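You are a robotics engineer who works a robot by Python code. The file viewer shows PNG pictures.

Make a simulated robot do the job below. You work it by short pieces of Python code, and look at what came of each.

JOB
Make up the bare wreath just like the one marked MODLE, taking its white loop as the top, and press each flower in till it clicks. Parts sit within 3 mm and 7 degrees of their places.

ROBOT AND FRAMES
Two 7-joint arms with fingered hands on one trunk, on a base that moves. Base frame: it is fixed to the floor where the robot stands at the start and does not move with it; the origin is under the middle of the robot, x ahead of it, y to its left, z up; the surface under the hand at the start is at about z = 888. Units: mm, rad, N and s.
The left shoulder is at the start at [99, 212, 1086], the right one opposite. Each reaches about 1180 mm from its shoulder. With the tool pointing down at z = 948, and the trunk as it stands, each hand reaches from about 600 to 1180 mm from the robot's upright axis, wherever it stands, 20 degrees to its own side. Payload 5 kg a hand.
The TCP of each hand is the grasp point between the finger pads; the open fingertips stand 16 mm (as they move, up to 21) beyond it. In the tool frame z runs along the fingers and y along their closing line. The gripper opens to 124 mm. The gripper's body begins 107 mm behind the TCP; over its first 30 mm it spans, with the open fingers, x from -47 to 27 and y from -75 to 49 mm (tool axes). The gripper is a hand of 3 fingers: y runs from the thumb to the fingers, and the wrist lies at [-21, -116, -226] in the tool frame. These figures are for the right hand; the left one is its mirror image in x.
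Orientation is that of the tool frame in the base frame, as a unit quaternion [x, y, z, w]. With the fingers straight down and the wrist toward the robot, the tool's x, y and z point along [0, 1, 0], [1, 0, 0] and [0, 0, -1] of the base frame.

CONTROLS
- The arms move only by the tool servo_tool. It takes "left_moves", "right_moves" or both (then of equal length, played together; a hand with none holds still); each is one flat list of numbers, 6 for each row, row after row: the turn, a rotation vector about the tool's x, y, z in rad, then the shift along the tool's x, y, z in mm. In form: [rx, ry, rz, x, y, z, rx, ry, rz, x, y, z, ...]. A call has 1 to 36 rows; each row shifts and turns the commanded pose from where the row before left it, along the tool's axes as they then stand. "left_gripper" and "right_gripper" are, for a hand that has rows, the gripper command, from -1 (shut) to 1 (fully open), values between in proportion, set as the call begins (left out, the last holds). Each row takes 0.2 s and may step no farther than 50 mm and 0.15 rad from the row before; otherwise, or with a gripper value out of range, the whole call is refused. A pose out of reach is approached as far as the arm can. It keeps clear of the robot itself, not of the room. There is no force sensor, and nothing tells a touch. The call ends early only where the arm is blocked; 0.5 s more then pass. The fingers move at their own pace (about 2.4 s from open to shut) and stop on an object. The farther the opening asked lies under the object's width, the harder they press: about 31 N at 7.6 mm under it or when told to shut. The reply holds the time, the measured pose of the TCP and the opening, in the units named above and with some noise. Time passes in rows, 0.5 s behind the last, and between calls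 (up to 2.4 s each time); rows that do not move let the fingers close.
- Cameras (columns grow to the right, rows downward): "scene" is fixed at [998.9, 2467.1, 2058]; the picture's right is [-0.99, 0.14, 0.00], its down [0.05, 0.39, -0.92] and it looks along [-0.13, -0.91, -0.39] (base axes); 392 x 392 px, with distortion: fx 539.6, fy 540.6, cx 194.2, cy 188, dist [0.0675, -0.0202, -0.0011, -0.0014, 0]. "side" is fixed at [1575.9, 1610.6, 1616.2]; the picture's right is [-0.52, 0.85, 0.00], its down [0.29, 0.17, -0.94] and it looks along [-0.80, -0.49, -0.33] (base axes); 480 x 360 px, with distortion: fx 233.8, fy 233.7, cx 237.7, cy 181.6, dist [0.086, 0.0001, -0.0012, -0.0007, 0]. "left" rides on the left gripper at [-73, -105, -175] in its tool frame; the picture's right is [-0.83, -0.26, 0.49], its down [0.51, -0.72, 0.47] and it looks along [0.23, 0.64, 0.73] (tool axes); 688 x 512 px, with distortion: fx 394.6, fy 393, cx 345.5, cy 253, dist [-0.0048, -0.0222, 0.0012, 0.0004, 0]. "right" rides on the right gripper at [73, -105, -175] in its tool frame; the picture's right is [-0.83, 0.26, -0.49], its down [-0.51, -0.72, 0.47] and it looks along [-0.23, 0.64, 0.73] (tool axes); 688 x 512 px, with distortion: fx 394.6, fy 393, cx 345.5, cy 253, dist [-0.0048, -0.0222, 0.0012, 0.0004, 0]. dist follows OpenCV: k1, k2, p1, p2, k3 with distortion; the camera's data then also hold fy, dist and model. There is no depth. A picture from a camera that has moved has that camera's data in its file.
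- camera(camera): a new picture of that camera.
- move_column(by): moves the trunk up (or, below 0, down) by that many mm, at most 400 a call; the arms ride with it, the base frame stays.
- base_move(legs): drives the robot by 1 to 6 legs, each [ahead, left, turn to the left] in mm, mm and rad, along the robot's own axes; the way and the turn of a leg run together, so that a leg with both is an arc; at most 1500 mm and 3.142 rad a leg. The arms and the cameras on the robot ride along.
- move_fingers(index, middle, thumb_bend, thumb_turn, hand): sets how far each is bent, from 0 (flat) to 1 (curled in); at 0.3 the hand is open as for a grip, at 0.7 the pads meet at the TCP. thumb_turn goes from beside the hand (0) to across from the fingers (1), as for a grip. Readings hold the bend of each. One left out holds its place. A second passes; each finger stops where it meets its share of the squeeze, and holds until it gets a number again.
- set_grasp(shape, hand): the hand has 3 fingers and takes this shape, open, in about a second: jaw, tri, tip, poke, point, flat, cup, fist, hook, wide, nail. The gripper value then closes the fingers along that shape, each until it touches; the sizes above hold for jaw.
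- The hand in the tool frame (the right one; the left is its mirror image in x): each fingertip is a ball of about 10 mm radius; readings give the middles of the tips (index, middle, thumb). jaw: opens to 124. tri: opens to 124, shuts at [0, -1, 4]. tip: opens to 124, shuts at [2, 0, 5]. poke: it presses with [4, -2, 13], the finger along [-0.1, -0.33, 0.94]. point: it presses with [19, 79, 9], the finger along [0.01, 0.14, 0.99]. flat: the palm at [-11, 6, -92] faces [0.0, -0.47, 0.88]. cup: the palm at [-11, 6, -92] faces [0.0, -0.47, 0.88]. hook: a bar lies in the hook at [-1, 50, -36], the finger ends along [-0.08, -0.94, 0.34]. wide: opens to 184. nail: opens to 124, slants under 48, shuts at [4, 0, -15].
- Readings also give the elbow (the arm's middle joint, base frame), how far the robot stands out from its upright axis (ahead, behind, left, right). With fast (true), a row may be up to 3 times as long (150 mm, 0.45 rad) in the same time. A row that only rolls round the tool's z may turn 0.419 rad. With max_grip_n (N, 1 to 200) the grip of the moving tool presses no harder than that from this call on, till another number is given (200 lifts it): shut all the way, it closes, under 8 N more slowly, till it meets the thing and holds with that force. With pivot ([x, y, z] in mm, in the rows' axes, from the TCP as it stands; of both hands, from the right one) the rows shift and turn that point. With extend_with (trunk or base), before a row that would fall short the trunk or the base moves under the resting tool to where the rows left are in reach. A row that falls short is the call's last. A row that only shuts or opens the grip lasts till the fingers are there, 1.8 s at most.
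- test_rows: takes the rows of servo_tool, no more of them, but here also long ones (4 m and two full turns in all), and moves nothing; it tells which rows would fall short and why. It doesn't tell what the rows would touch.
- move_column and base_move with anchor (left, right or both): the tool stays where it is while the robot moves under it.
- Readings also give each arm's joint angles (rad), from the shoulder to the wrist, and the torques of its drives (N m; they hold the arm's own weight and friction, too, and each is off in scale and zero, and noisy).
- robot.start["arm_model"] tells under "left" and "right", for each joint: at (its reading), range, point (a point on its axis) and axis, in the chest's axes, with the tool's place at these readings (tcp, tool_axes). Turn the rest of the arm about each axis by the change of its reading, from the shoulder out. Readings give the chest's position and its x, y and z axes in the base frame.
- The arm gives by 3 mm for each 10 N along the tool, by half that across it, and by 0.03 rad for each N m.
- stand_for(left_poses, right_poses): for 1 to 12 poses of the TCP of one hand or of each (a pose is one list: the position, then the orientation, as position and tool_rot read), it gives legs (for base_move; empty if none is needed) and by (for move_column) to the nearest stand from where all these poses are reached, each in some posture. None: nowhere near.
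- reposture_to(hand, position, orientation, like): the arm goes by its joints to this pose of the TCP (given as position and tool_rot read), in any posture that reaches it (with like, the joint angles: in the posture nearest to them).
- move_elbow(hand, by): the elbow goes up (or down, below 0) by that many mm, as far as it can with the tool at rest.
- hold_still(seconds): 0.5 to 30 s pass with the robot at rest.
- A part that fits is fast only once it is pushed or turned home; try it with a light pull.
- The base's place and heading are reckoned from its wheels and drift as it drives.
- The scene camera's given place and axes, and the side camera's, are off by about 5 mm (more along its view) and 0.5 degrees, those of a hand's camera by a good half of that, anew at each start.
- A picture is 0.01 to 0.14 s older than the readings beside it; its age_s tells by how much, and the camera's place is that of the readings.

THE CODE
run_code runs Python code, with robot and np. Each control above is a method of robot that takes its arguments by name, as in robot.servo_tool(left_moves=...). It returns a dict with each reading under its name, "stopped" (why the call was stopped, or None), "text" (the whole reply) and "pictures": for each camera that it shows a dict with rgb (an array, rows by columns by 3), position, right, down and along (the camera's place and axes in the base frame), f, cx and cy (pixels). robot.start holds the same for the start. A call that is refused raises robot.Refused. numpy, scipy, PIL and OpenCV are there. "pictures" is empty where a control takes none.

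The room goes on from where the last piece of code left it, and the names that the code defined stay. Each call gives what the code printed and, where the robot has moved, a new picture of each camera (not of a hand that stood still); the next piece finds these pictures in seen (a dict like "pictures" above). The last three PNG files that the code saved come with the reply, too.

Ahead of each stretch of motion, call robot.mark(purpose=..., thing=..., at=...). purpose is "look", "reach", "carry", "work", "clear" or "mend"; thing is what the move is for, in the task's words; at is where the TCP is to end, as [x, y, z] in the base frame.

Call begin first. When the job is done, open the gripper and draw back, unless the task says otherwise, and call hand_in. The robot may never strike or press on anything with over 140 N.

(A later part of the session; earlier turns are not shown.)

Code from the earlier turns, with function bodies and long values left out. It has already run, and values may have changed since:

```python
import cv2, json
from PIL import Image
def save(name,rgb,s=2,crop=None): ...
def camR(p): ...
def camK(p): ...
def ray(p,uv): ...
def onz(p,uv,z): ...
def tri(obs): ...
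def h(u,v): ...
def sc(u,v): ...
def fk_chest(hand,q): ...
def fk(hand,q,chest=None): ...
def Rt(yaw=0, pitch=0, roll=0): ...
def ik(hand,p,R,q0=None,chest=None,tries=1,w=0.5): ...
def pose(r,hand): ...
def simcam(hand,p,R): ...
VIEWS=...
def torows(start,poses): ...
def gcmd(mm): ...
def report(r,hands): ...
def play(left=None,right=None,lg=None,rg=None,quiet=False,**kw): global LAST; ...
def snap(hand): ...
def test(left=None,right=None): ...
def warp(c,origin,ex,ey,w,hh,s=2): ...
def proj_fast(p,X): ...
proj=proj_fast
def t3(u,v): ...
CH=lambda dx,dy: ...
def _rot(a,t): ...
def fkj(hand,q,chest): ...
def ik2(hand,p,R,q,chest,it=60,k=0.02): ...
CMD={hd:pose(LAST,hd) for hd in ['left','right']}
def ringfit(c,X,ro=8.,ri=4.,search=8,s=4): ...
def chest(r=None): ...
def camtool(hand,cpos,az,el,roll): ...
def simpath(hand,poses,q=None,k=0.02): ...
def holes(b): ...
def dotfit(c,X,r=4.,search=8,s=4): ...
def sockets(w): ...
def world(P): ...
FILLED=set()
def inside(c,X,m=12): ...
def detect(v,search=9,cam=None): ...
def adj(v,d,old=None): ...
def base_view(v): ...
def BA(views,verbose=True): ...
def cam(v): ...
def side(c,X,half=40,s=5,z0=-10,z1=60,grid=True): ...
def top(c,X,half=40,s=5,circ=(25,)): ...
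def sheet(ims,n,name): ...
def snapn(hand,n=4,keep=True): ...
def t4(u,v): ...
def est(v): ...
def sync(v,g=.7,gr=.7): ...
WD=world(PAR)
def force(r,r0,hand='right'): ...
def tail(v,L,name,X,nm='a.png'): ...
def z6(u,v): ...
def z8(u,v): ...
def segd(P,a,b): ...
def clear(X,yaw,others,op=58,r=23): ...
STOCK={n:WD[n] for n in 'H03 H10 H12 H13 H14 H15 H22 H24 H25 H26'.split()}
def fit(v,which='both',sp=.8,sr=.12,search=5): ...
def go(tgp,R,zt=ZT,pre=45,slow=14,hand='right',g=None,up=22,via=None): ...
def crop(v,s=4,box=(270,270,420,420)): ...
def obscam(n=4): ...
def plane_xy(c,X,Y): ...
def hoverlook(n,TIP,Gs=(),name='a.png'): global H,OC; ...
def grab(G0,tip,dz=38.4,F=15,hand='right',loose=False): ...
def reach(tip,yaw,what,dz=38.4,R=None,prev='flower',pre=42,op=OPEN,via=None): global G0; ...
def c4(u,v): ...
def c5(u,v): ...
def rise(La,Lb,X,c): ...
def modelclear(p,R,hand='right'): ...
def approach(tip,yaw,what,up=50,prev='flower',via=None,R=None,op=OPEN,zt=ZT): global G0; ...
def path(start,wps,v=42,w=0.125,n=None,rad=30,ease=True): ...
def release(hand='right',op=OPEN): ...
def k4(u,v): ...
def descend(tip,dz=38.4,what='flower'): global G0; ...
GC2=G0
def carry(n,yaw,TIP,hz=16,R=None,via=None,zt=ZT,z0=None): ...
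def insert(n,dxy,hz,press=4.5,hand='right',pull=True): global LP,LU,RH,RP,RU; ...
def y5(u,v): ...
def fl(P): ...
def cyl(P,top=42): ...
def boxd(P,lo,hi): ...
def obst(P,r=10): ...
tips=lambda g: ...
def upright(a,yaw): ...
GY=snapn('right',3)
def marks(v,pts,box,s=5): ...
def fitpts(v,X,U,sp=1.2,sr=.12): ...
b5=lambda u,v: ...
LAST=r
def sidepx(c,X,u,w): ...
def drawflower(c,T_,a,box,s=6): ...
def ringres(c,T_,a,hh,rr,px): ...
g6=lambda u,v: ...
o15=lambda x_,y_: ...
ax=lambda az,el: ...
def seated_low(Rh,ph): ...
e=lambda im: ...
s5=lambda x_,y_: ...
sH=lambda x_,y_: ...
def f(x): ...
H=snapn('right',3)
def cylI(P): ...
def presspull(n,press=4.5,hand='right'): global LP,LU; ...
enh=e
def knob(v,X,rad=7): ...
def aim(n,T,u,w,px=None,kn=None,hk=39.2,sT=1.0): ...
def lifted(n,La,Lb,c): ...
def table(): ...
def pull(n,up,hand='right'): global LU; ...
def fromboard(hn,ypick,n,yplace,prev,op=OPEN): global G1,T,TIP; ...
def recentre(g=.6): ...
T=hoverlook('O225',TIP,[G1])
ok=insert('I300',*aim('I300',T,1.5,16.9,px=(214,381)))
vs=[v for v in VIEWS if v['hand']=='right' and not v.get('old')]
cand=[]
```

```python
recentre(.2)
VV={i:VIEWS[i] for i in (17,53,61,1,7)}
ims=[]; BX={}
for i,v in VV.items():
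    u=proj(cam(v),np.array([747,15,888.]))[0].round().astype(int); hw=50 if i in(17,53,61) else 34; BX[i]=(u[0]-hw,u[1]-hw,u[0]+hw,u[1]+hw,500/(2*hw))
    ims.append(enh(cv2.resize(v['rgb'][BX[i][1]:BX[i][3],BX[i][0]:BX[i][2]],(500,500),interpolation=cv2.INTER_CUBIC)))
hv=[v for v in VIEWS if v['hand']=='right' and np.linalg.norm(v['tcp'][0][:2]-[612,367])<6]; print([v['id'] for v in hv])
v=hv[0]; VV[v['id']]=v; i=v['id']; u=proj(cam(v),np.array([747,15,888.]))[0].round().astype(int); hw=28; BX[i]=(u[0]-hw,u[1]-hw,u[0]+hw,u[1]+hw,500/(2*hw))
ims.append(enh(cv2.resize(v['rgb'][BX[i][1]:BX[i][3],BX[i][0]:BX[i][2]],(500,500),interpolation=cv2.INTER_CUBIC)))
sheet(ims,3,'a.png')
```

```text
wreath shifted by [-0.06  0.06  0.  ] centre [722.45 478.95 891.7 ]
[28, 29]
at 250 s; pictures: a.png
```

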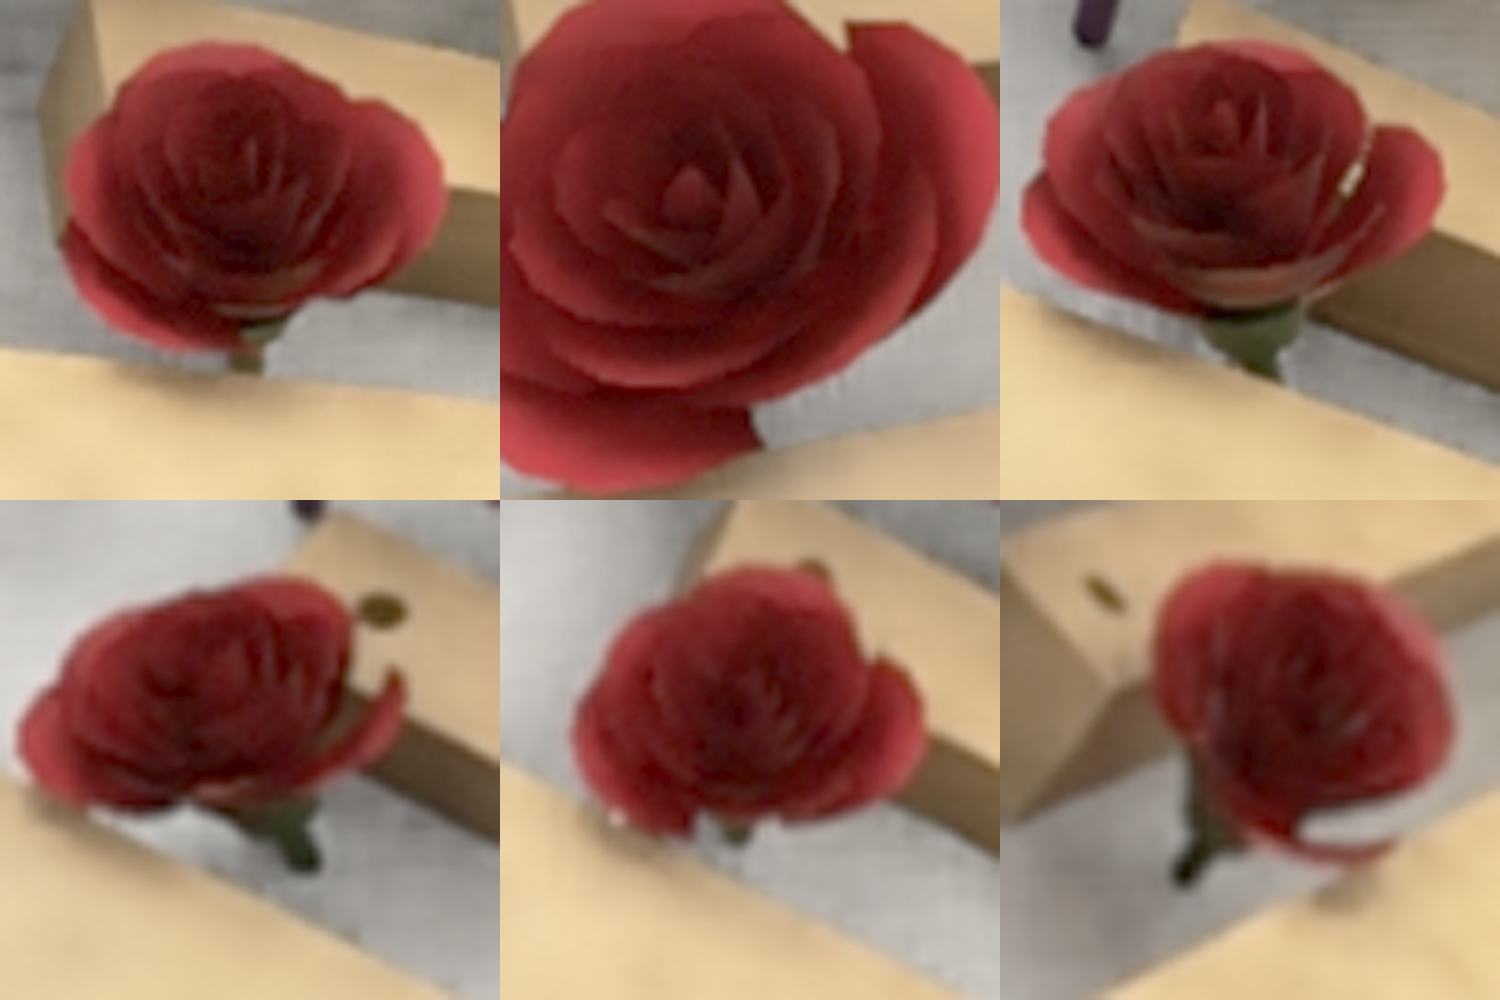

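```python
def bp(i,x_,y_): b=BX[i]; return (b[0]+(x_+.5)/b[4]-.5,b[1]+(y_+.5)/b[4]-.5)
bud,er=tri([(cam(VV[53]),bp(53,192,172)),(cam(VV[61]),bp(61,225,104)),(cam(VV[1]),bp(1,232,152))]); print(bud,er)
tp_,er=tri([(cam(VV[1]),bp(1,305,358)),(cam(VV[28]),bp(28,186,373))]); print(tp_,er, onz(cam(VV[1]),bp(1,305,358),861),onz(cam(VV[28]),bp(28,186,373),861))
RT=np.array([747.,4.5,860.7]); RA=bud-RT; print(np.linalg.norm(RA)); RA/=np.linalg.norm(RA); print(RA,np.degrees(np.arccos(RA[2])))
# holder and ribbon
c=cam(VV[53]); print('holder end',onz(cam(VV[17]),[bp(17,92,0),bp(17,105,115)],888))
save('a.png',VV[53]['rgb'],2,(0,60,440,420)); save('b.png',VV[17]['rgb'],3,(180,40,460,220))
```

```text
[749.45  22.46 907.21] [array([-1.25, -3.98]), array([2.1 , 2.05]), array([-1.83,  0.33])]
[746.45   6.83 863.38] [array([-0.48,  0.65]), array([-0.24, -0.66])] [[748.56   7.65 861.  ]] [[746.48   3.11 861.  ]]
49.92006792268089
[0.05 0.36 0.93] 21.288620899105272
holder end [[788.24  32.96 888.  ]
 [767.09  33.22 888.  ]]
at 250 s; pictures: a.png, b.png
```

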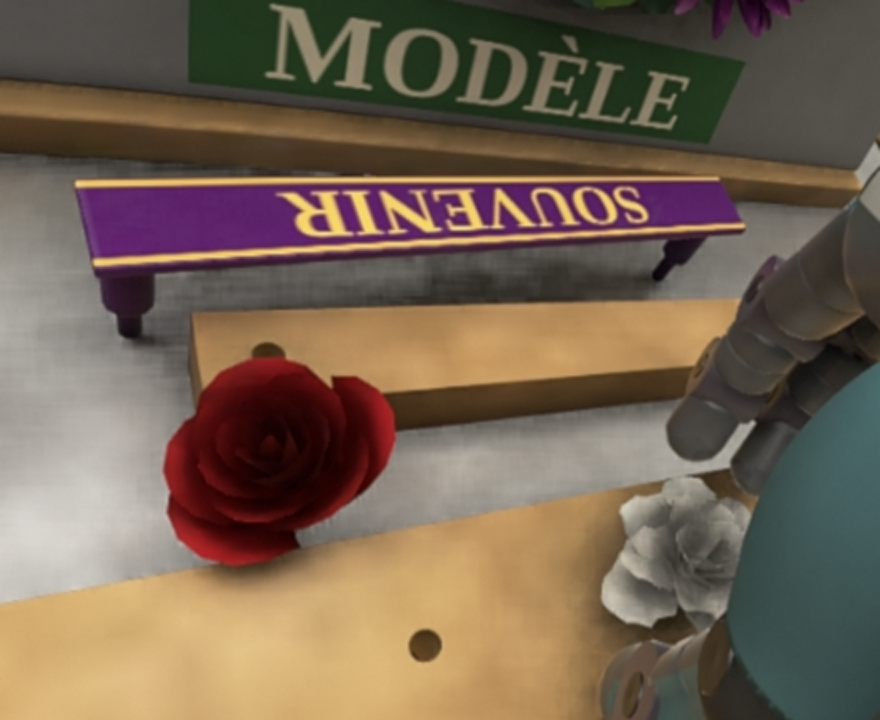

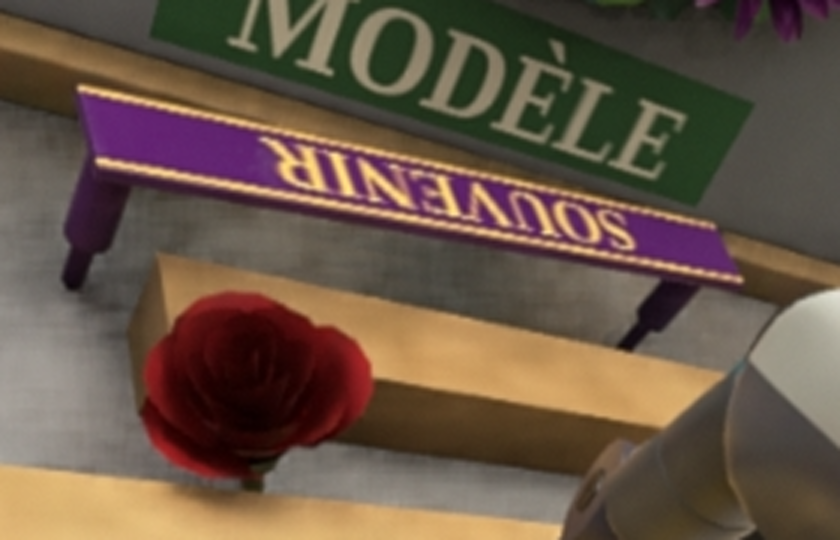

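```python
def onsphere(c,uv,C,L):
    d=ray(c,uv)[0]; o=c['position']-C; b=o@d; return c['position']+d*(-b-np.sqrt(b*b-o@o+L*L))
for i,q in ((53,(192,172)),(61,(225,104)),(1,(232,152))): print(i,onsphere(cam(VV[i]),bp(i,*q),RT,48.5))
def along(a,yaw):
    z=-np.array(a); y=np.array([np.cos(np.radians(yaw)),np.sin(np.radians(yaw)),0]); y-=z*(y@z); y/=np.linalg.norm(y); return np.stack([np.cross(y,z),y,z],1)
RA=np.array([0.03,0.36,0.93]); RA/=np.linalg.norm(RA)
Rg=along(RA,-82); PG=RT-Rg@[-2.6,-.2,41.5]; print(PG,[(PG+Rg@t).round() for t in tips(58).values()])
tg=PG+45*RA
ps=go(tg,Rg,pre=0,zt=985,via=[(np.array([750,200,1000.]),along([0,.2,.98],-60))]); tx=test(right=ps+[(PG,Rg)]); mc=min(modelclear(*z) for z in ps+[(PG,Rg)]); print(len(ps),mc,tx)
assert ok and tx.startswith('every') and mc>8
robot.mark(purpose='clear',thing='white flower',at=(CMD['right'][0]+[0,0,40]).tolist())
r=release()
robot.mark(purpose='reach',thing='red rose leaning between board and holder',at=tg.tolist())
r=play(right=ps); print(r['right_elbow'])
G0=snapn('right',3); GR1=G0; print(list(fit(G0,'board')),G0.get('d'))
Image.fromarray(enh(marks(G0,[RT,RT+48.5*RA],(240,280,400,440)))).save('a.png')
```

```text
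53 [748.02  22.02 905.91]
61 [753.38  24.04 904.63]
1 [751.61  21.9  905.74]
[750.85  19.65 899.23] [array([744.,  55., 882.]), array([741., -20., 909.]), array([765., -16., 907.])]
18 45.58620686749575 every row is in reach
right fingertips at the last pose, as now bent (base frame): [[764.0, -5.0, 905.0], [739.0, -10.0, 907.0], [745.0, 51.0, 886.0]]
right pos [753.2  36.9 942. ] err [1.   1.01 0.82] roterr [0.46 0.01 0.19] gap 57.7 q [2.49, 0.35, -2.27, 1.68, -1.7, 1.89, -0.6]
t 255.6 stopped None
[518.0, -100.2, 1342.5]
['H01', 'H23'] [-0.14  0.53 -0.55 -0.05  0.02 -0.02]
at 256 s; pictures: scene, right, side, a.png
```

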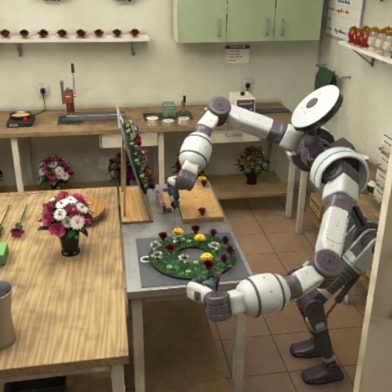

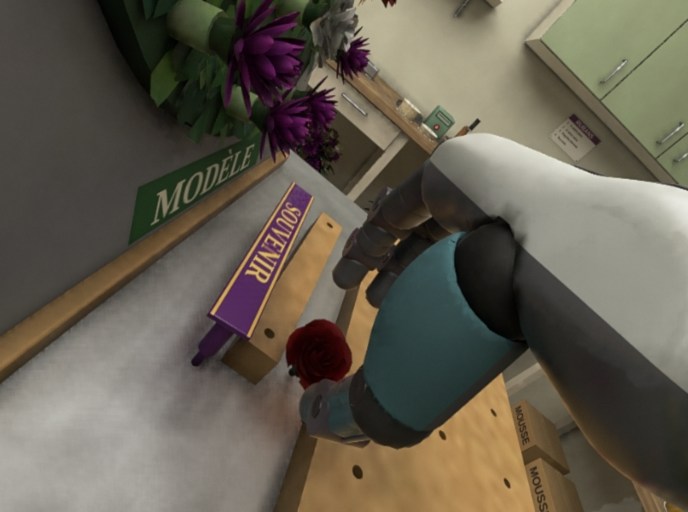

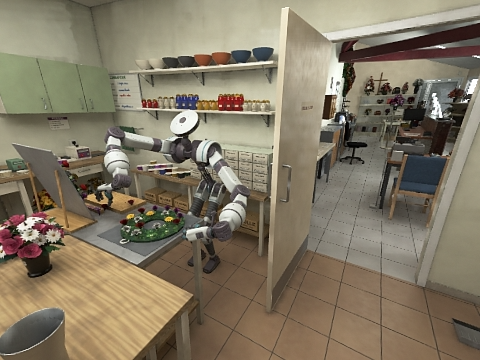

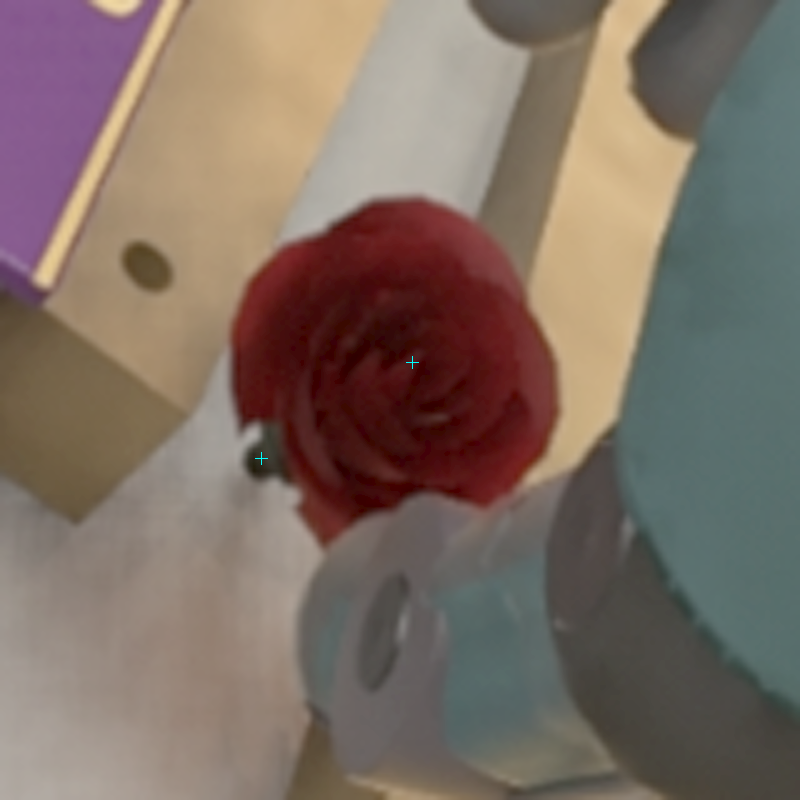

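```python
sync(G0,1,.7); RT=RT+[0,.4,0]; PG=RT-Rg@[-2.6,-.2,41.5]
ps=path(CMD['right'],[(PG+28*RA,Rg),(PG,Rg)],v=14,rad=5)
robot.mark(purpose='reach',thing='red rose leaning between board and holder',at=PG.tolist())
r=play(right=ps); G0=snapn('right',2); print(list(fit(G0,'board')),G0.get('d')); p,R=est(G0); print(R.T@(RT-p),R.T@RA)
Image.fromarray(enh(marks(G0,[RT,RT+46*RA],(280,280,400,440)))).save('a.png')
```

```text
right pos [750.7  20.  900.8] err [-0.15 -0.05  1.57] roterr [-0.13  0.08  0.19] gap 57.7 q [2.44, 0.36, -2.3, 1.68, -1.75, 1.86, -0.57]
t 257.0 stopped None
['H01'] [-0.08  0.49 -0.25 -0.05 -0.    0.01]
[-2.09 -0.87 42.56] [-0.  0. -1.]
at 257 s; pictures: scene, right, side, a.png
```

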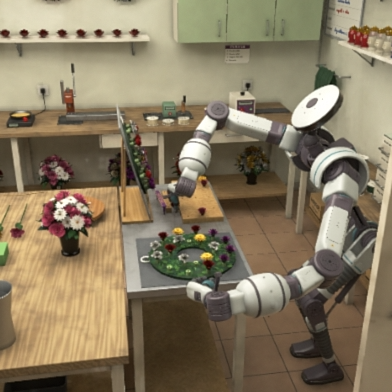

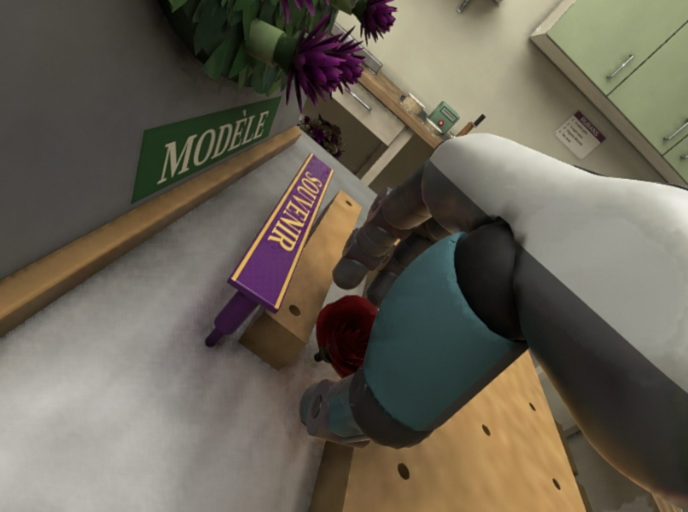

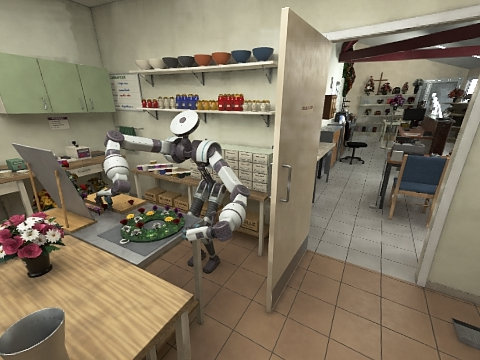

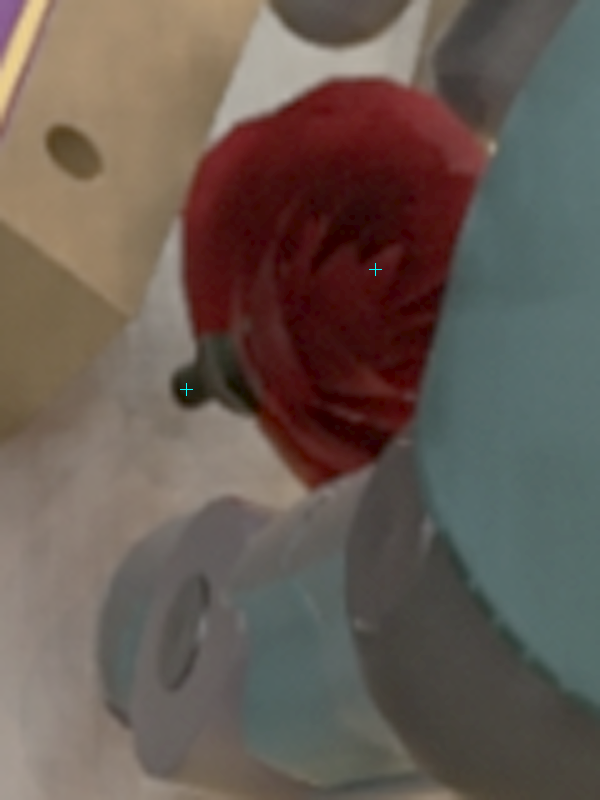

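```python
TIP=grab(G0,RT,dz=41.5,F=18); G1=snap('right'); STOCK.pop('redT2')
print([(y,round(clear(WD['O315'],y,[WD[m] for m in FILLED]),1)) for y in (-24,-20,-16,-12,-8)])
assert 37<LAST['right_finger_gap']<47
carry('O315',-15,TIP,hz=17,z0=975,via=[(np.array([750,170,995.]),along([0,.22,.975],-65))])
T=hoverlook('O315',TIP,[G1])
```

```text
shift [ 0.5  -0.64  1.06] closed: gap 42.1 [[8.6, 29.5, 4.4], [-15.1, 29.2, 5.1], [1.4, -33.5, 3.1]] t 258.2
[(-24, np.float64(6.7)), (-20, np.float64(9.2)), (-16, np.float64(11.9)), (-12, np.float64(13.3)), (-8, np.float64(9.8))]
19 model clearance 48
right pos [834.8 595.6 948.1] err [ 0.22 -0.74 -2.1 ] roterr [-0.07  0.09 -0.44] gap 39.4 q [2.12, -0.29, -1.65, 0.93, -2.15, 1.47, -1.61]
t 262.5 stopped None
elbow [530.4, 206.5, 1200.7] [[8.6, 29.5, 4.4], [-16.3, 29.3, 4.8], [0.8, -32.5, 4.0]]
['O285', 'O315'] [-0.5   0.69  1.01 -0.15  0.15  0.3 ] 0.08565539602594376
expected tip - socket [ 0.7  -1.54 14.19]
observer 4 [-0.17 -0.32  0.2   0.01  0.03  0.05]
expected in side view -0.05908665355480753 14.894631617450841
at 262 s; pictures: scene, right, side, a.png
```

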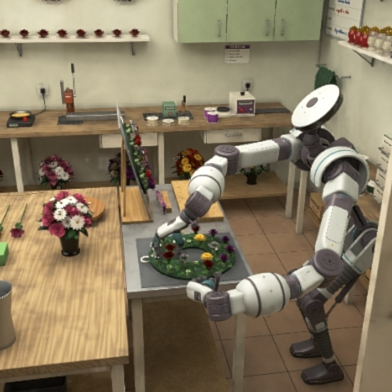

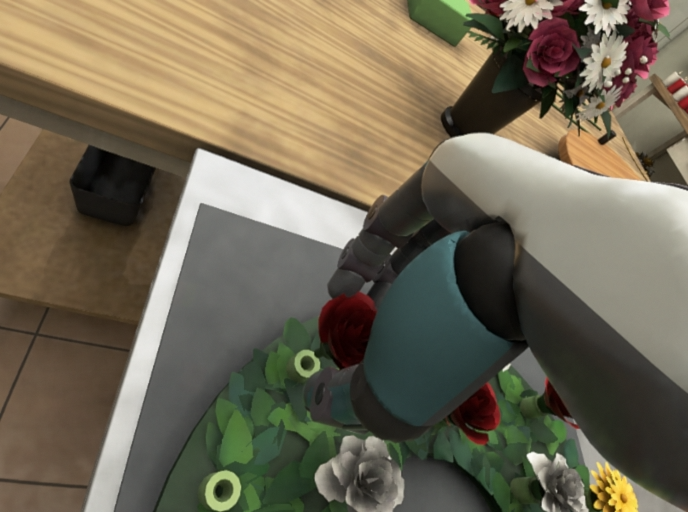

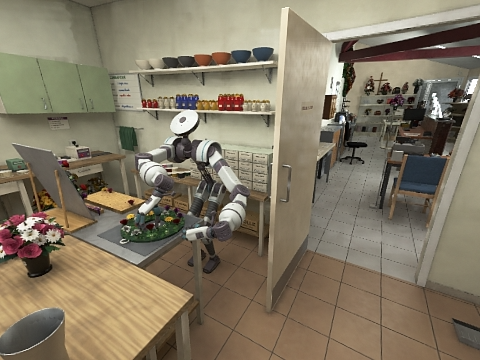

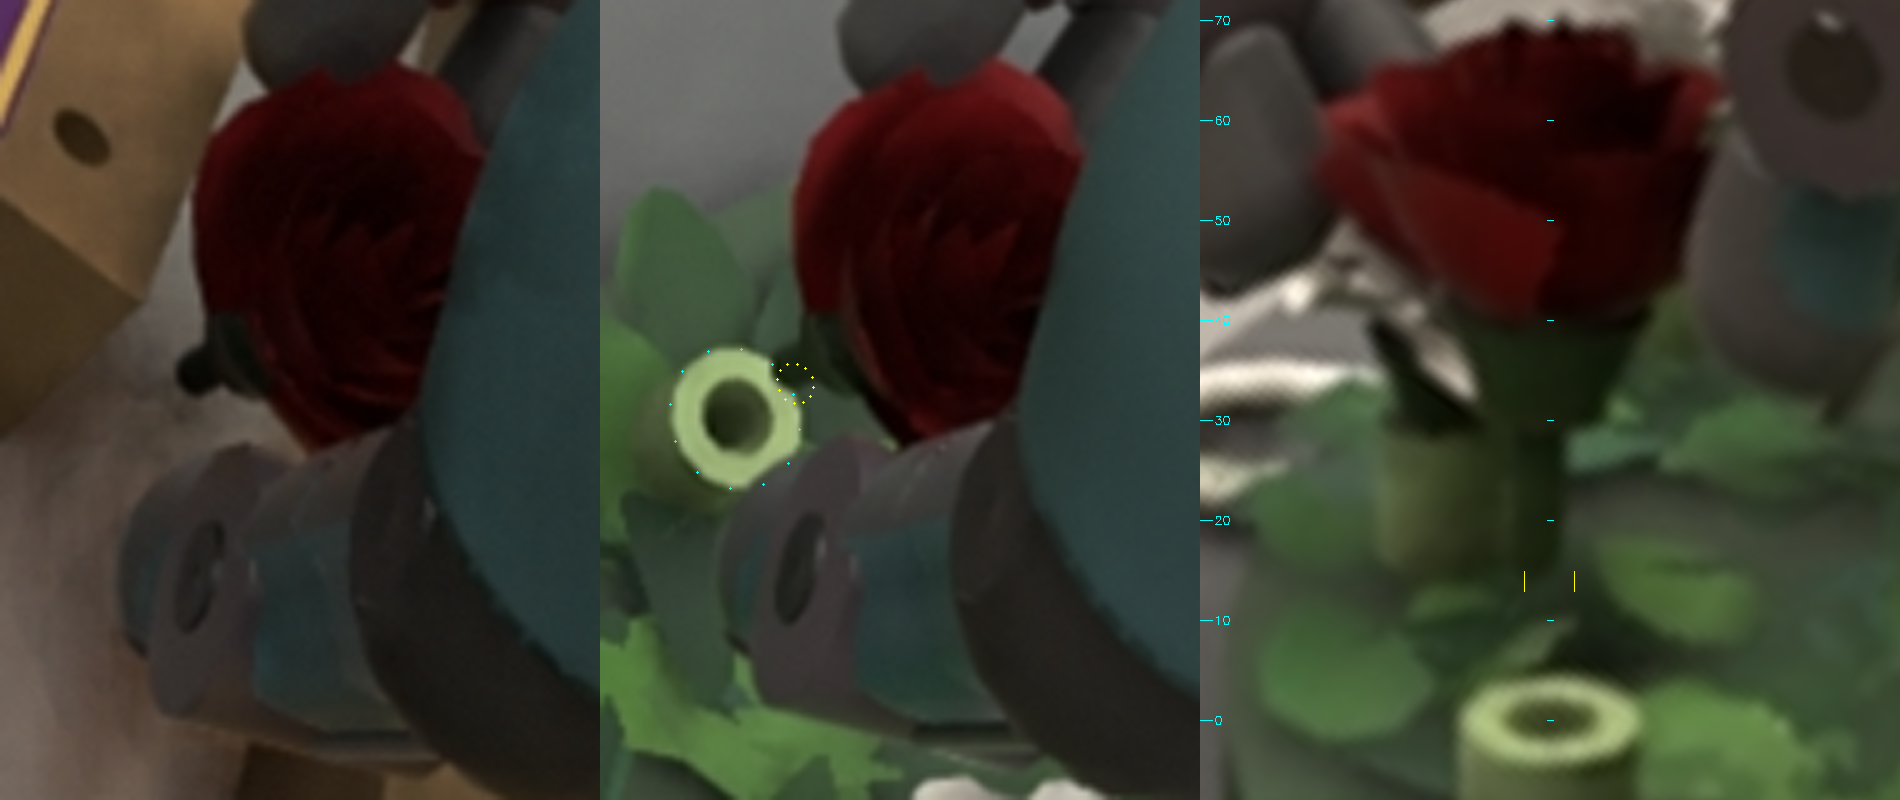

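```python
ok=insert('O315',*aim('O315',T,-1.1,14.6,px=(198,371)))
print([(y,round(clear(WD['O285'],y,[WD[m] for m in FILLED]),1)) for y in (30,35,40,45)])
if ok:
    recentre(.2); fromboard('H26',-20,'O285',39,'red rose')
```

```text
tip - socket [ 2.   -1.78 13.88]
press: moved [  0.8   -1.08 -31.5 ] seat at -28.876286356585183 give 1.9 F [-5.02  2.8  -2.85] None
ok False
[(30, np.float64(10.3)), (35, np.float64(14.1)), (40, np.float64(18.2)), (45, np.float64(22.4))]
at 264 s; pictures: scene, right, side, b.png
```

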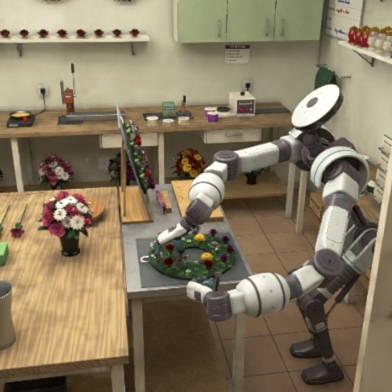

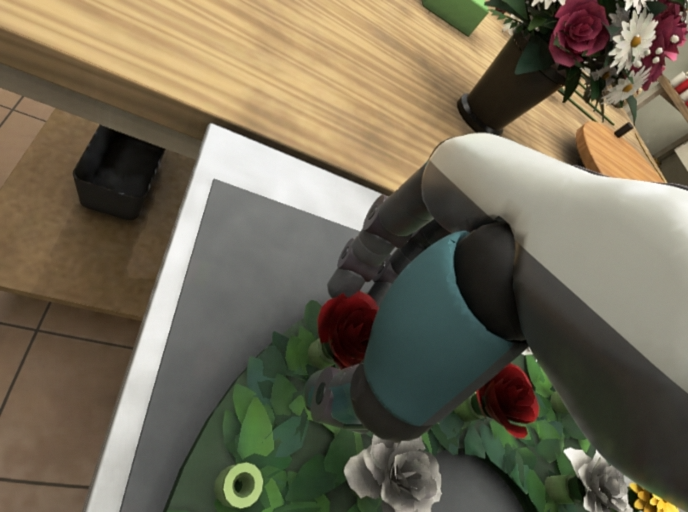

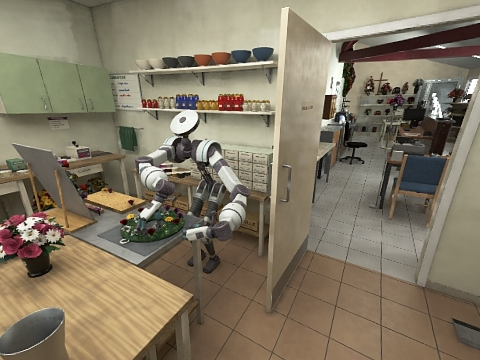

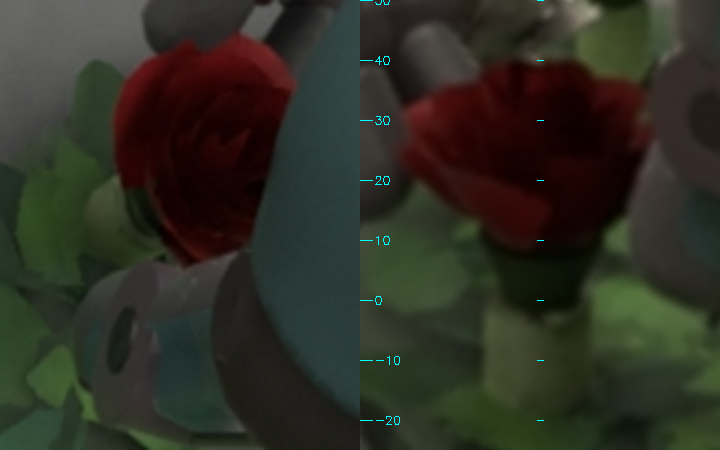

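```python
f,w,b=pull('O315',6.5)
if f-w<.8:
    FILLED.add('O315'); recentre(.2); fromboard('H26',-20,'O285',39,'red rose')
```

```text
pull [0.1 1.  2.1] [ 3.54 -1.83  6.24] [[8.6, 29.5, 4.4], [-16.3, 29.3, 4.8], [-0.1, -33.0, 3.8]]
rise: flower [2.09  nan 1.9  2.37] socket 2.52 wreath [2.32  nan 2.44 1.41  nan] background [0.05 0.58  nan 0.  ]
wreath shifted by [0.11 0.11 0.  ] centre [722.56 479.07 891.7 ]
clear 31.334115420458758 17.66256610513188
right pos [ 561.4 -287.3  911.8] err [-1.49 -0.96 -0.08] roterr [-0.06 -0.32 -0.2 ] gap 57.3 q [2.01, 1.73, -1.61, 2.22, -2.19, 1.06, -2.12]
t 273.3 stopped None
elbow [38.3, -443.1, 1189.7] [[8.2, 38.4, 5.0], [-15.8, 39.6, 6.4], [0.5, -39.9, 3.7]]
['H04', 'H05', 'H06', 'H16'] [ 0.13 -0.18 -0.55 -0.01 -0.   -0.01] 0.06465540531133529
tip in tool [-1.35  0.93 39.55]
shift [1.24 1.15 0.95] closed: gap 44.1 [[8.9, 30.7, 4.8], [-16.2, 29.8, 3.4], [-0.2, -32.7, 2.5]] t 274.6
27 model clearance 132
right pos [760.9 636.6 944.4] err [ 0.93  0.22 -1.9 ] roterr [-0.15 -0.05 -0.03] gap 41.7 q [2.07, -0.11, -1.56, 1.24, -2.05, 1.08, -2.36]
t 280.5 stopped None
elbow [554.8, 121.7, 1171.0] [[8.8, 29.6, 4.8], [-15.4, 29.0, 4.6], [0.7, -33.6, 3.2]]
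[] None None
expected tip - socket [ 1.11 -0.23 14.01]
observer 2 [-0.06 -0.81 -0.03  0.05 -0.04  0.07]
expected in side view -1.0342025058881428 14.242670896253458
at 280 s; pictures: scene, right, side, b.png, a.png
```

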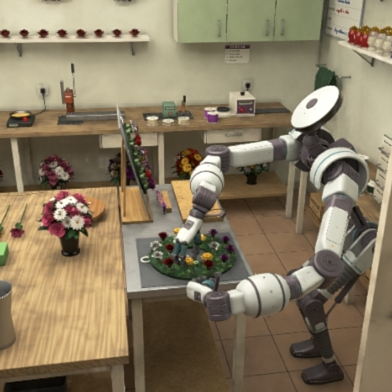

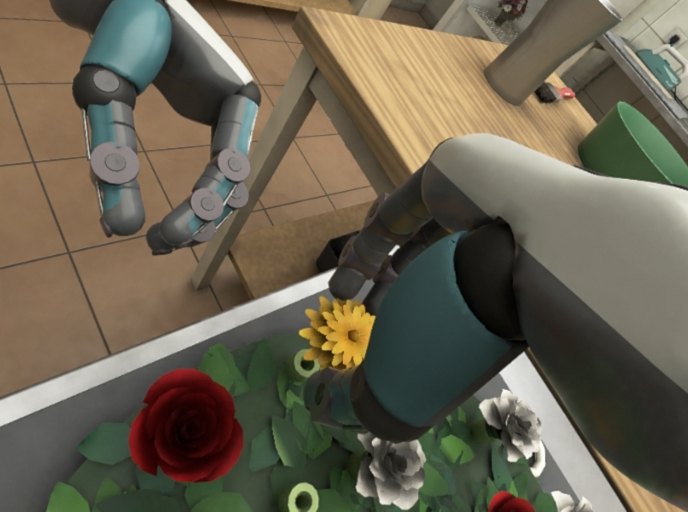

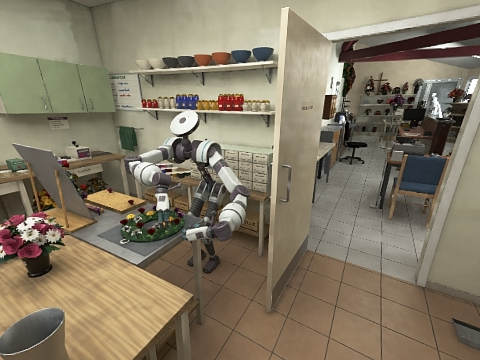

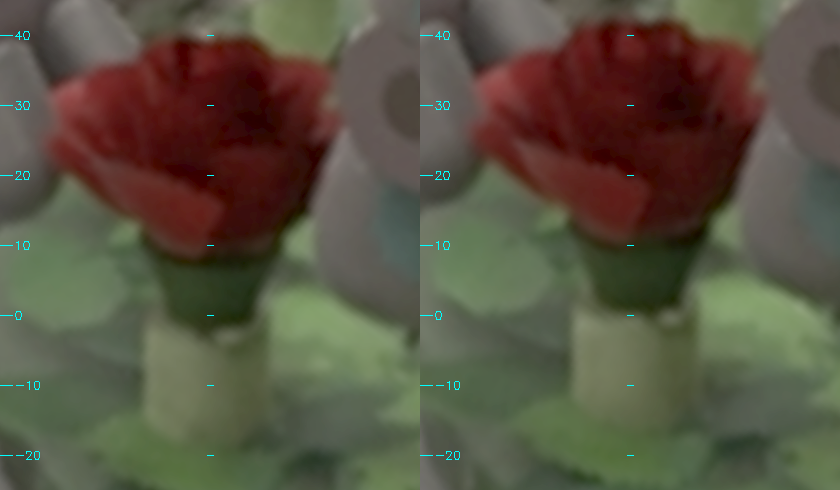

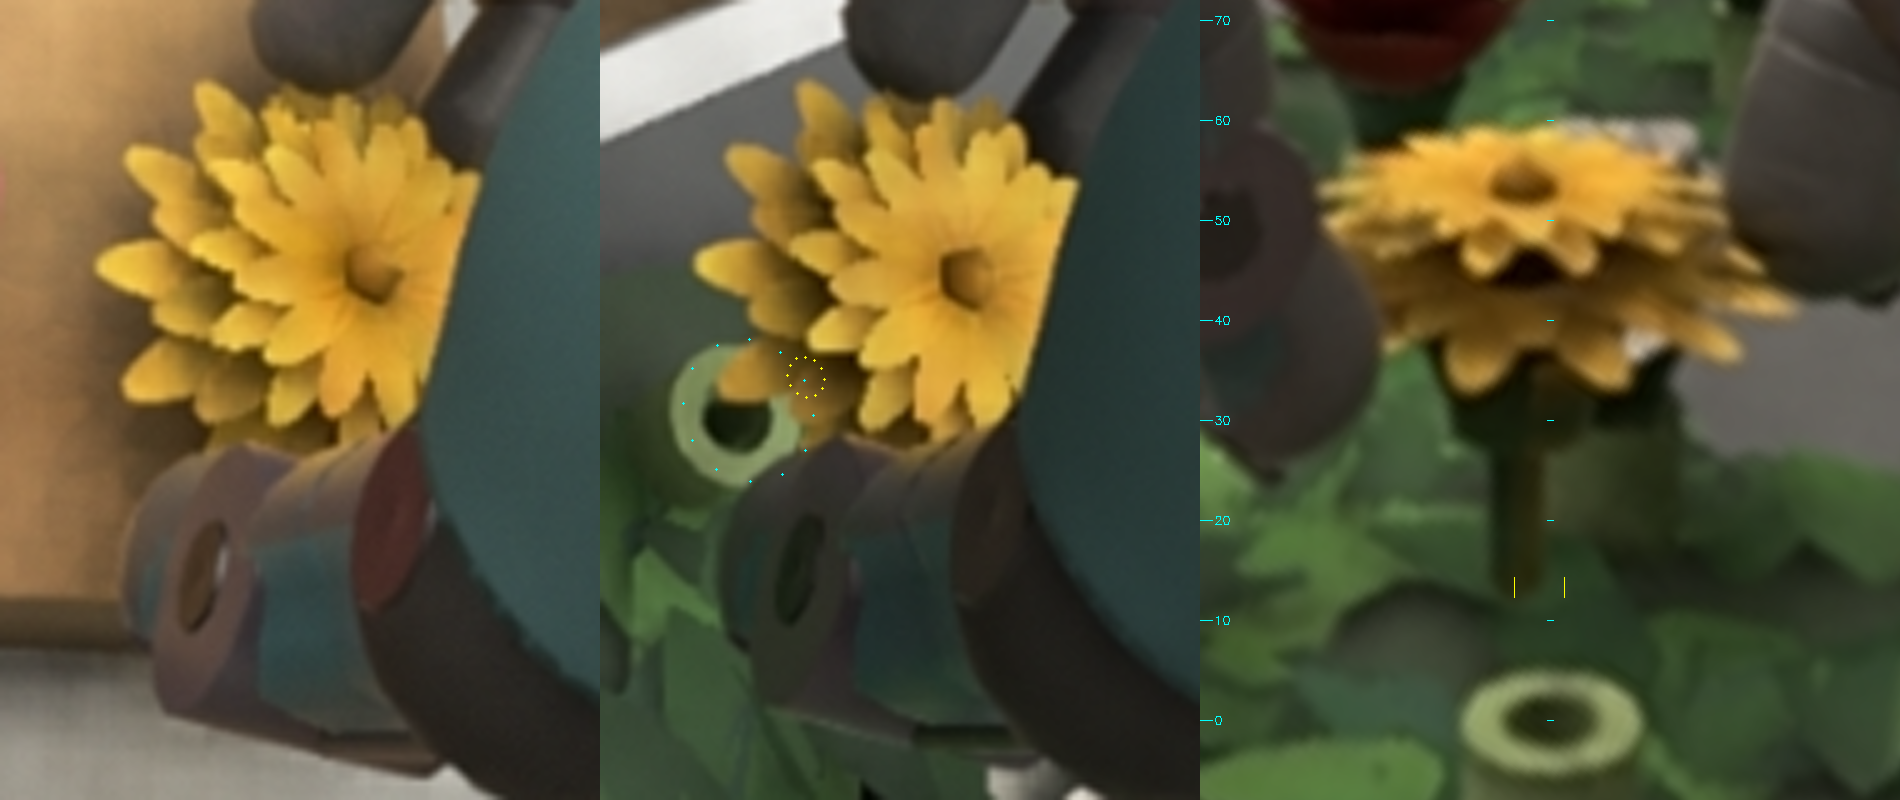

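```python
fitpts(H,[WD['O285']],[c5(135,416)],sp=1.5,sr=.15); p,R=est(H); T=p+R@TIP; print(T-WD['O285'])
d,hz=aim('O285',T,-3.4,13.1,kn=(367,280))
ok=insert('O285',d,hz,press=5)
```

```text
fit [ 1.44 -0.62  0.31  0.03  0.06 -0.01] 0.0649714534965824
[ 2.78 -0.35 14.94]
tip - socket [ 3.48 -0.18 13.07]
press: moved [ -0.22  -0.58 -29.2 ] seat at -28.074267239105666 give 3.9 F [ 0.12  3.33 -7.43] None
pull: rose 0.4 lag 3.2 F [-2.1  -0.19  5.06]
rise: flower [0.89 0.84 0.92 0.87] socket 0.91 wreath [0.76 0.9  1.67 1.12 0.78] background [0.24 0.85  nan 0.32]
ok True
at 283 s; pictures: scene, right, side, b.png
```

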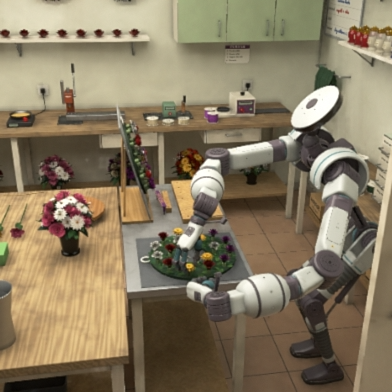

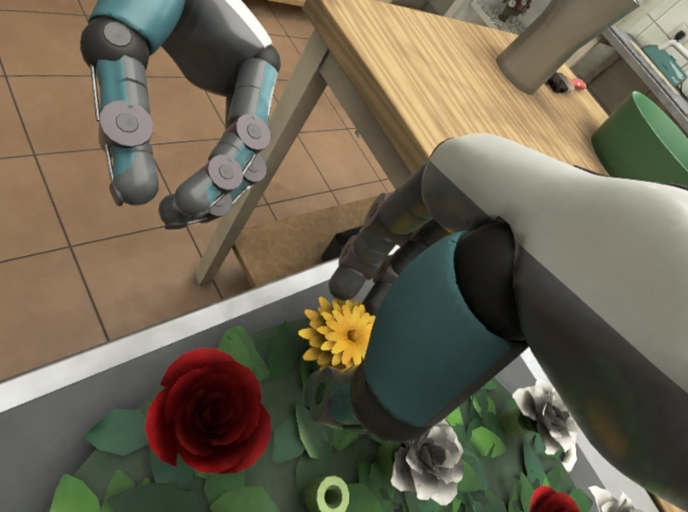

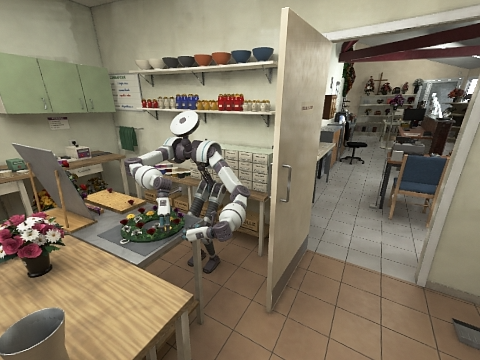

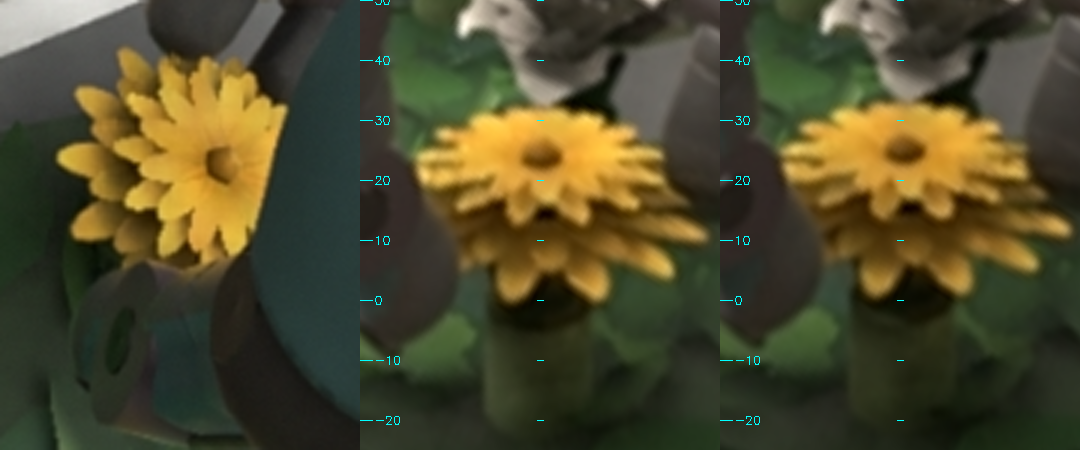

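```python
GR2=[v for v in VIEWS if v['hand']=='right' and np.linalg.norm(v['tcp'][0]-[750.7,20,900.8])<.5][0]
RV=dict(a=VIEWS[53],b=VIEWS[17],c=GR1,d=GR2,e=GY,f=GC2,g=VIEWS[1])
sheet([top(dict(cam(RV[k]),rgb=RV[k]['rgb']),np.array([820,-50,z]),half=125,s=3,circ=())[240:510] for k,z in [('a',908),('b',908),('c',908),('d',908),('e',908),('g',908)]],2,'a.png')
sheet([enh(crop(GR2,5,(180,230,320,370))),enh(crop(VIEWS[53],5,(10,120,150,260)))],2,'b.png')
sheet([crop(GR1,3,(150,0,400,200)),crop(VIEWS[17],3,(300,0,560,110)),crop(VIEWS[9],3,(400,0,688,200)),crop(GY,3,(0,300,200,500))],2,'c.png')
```

```text
at 283 s; pictures: a.png, b.png, c.png
```

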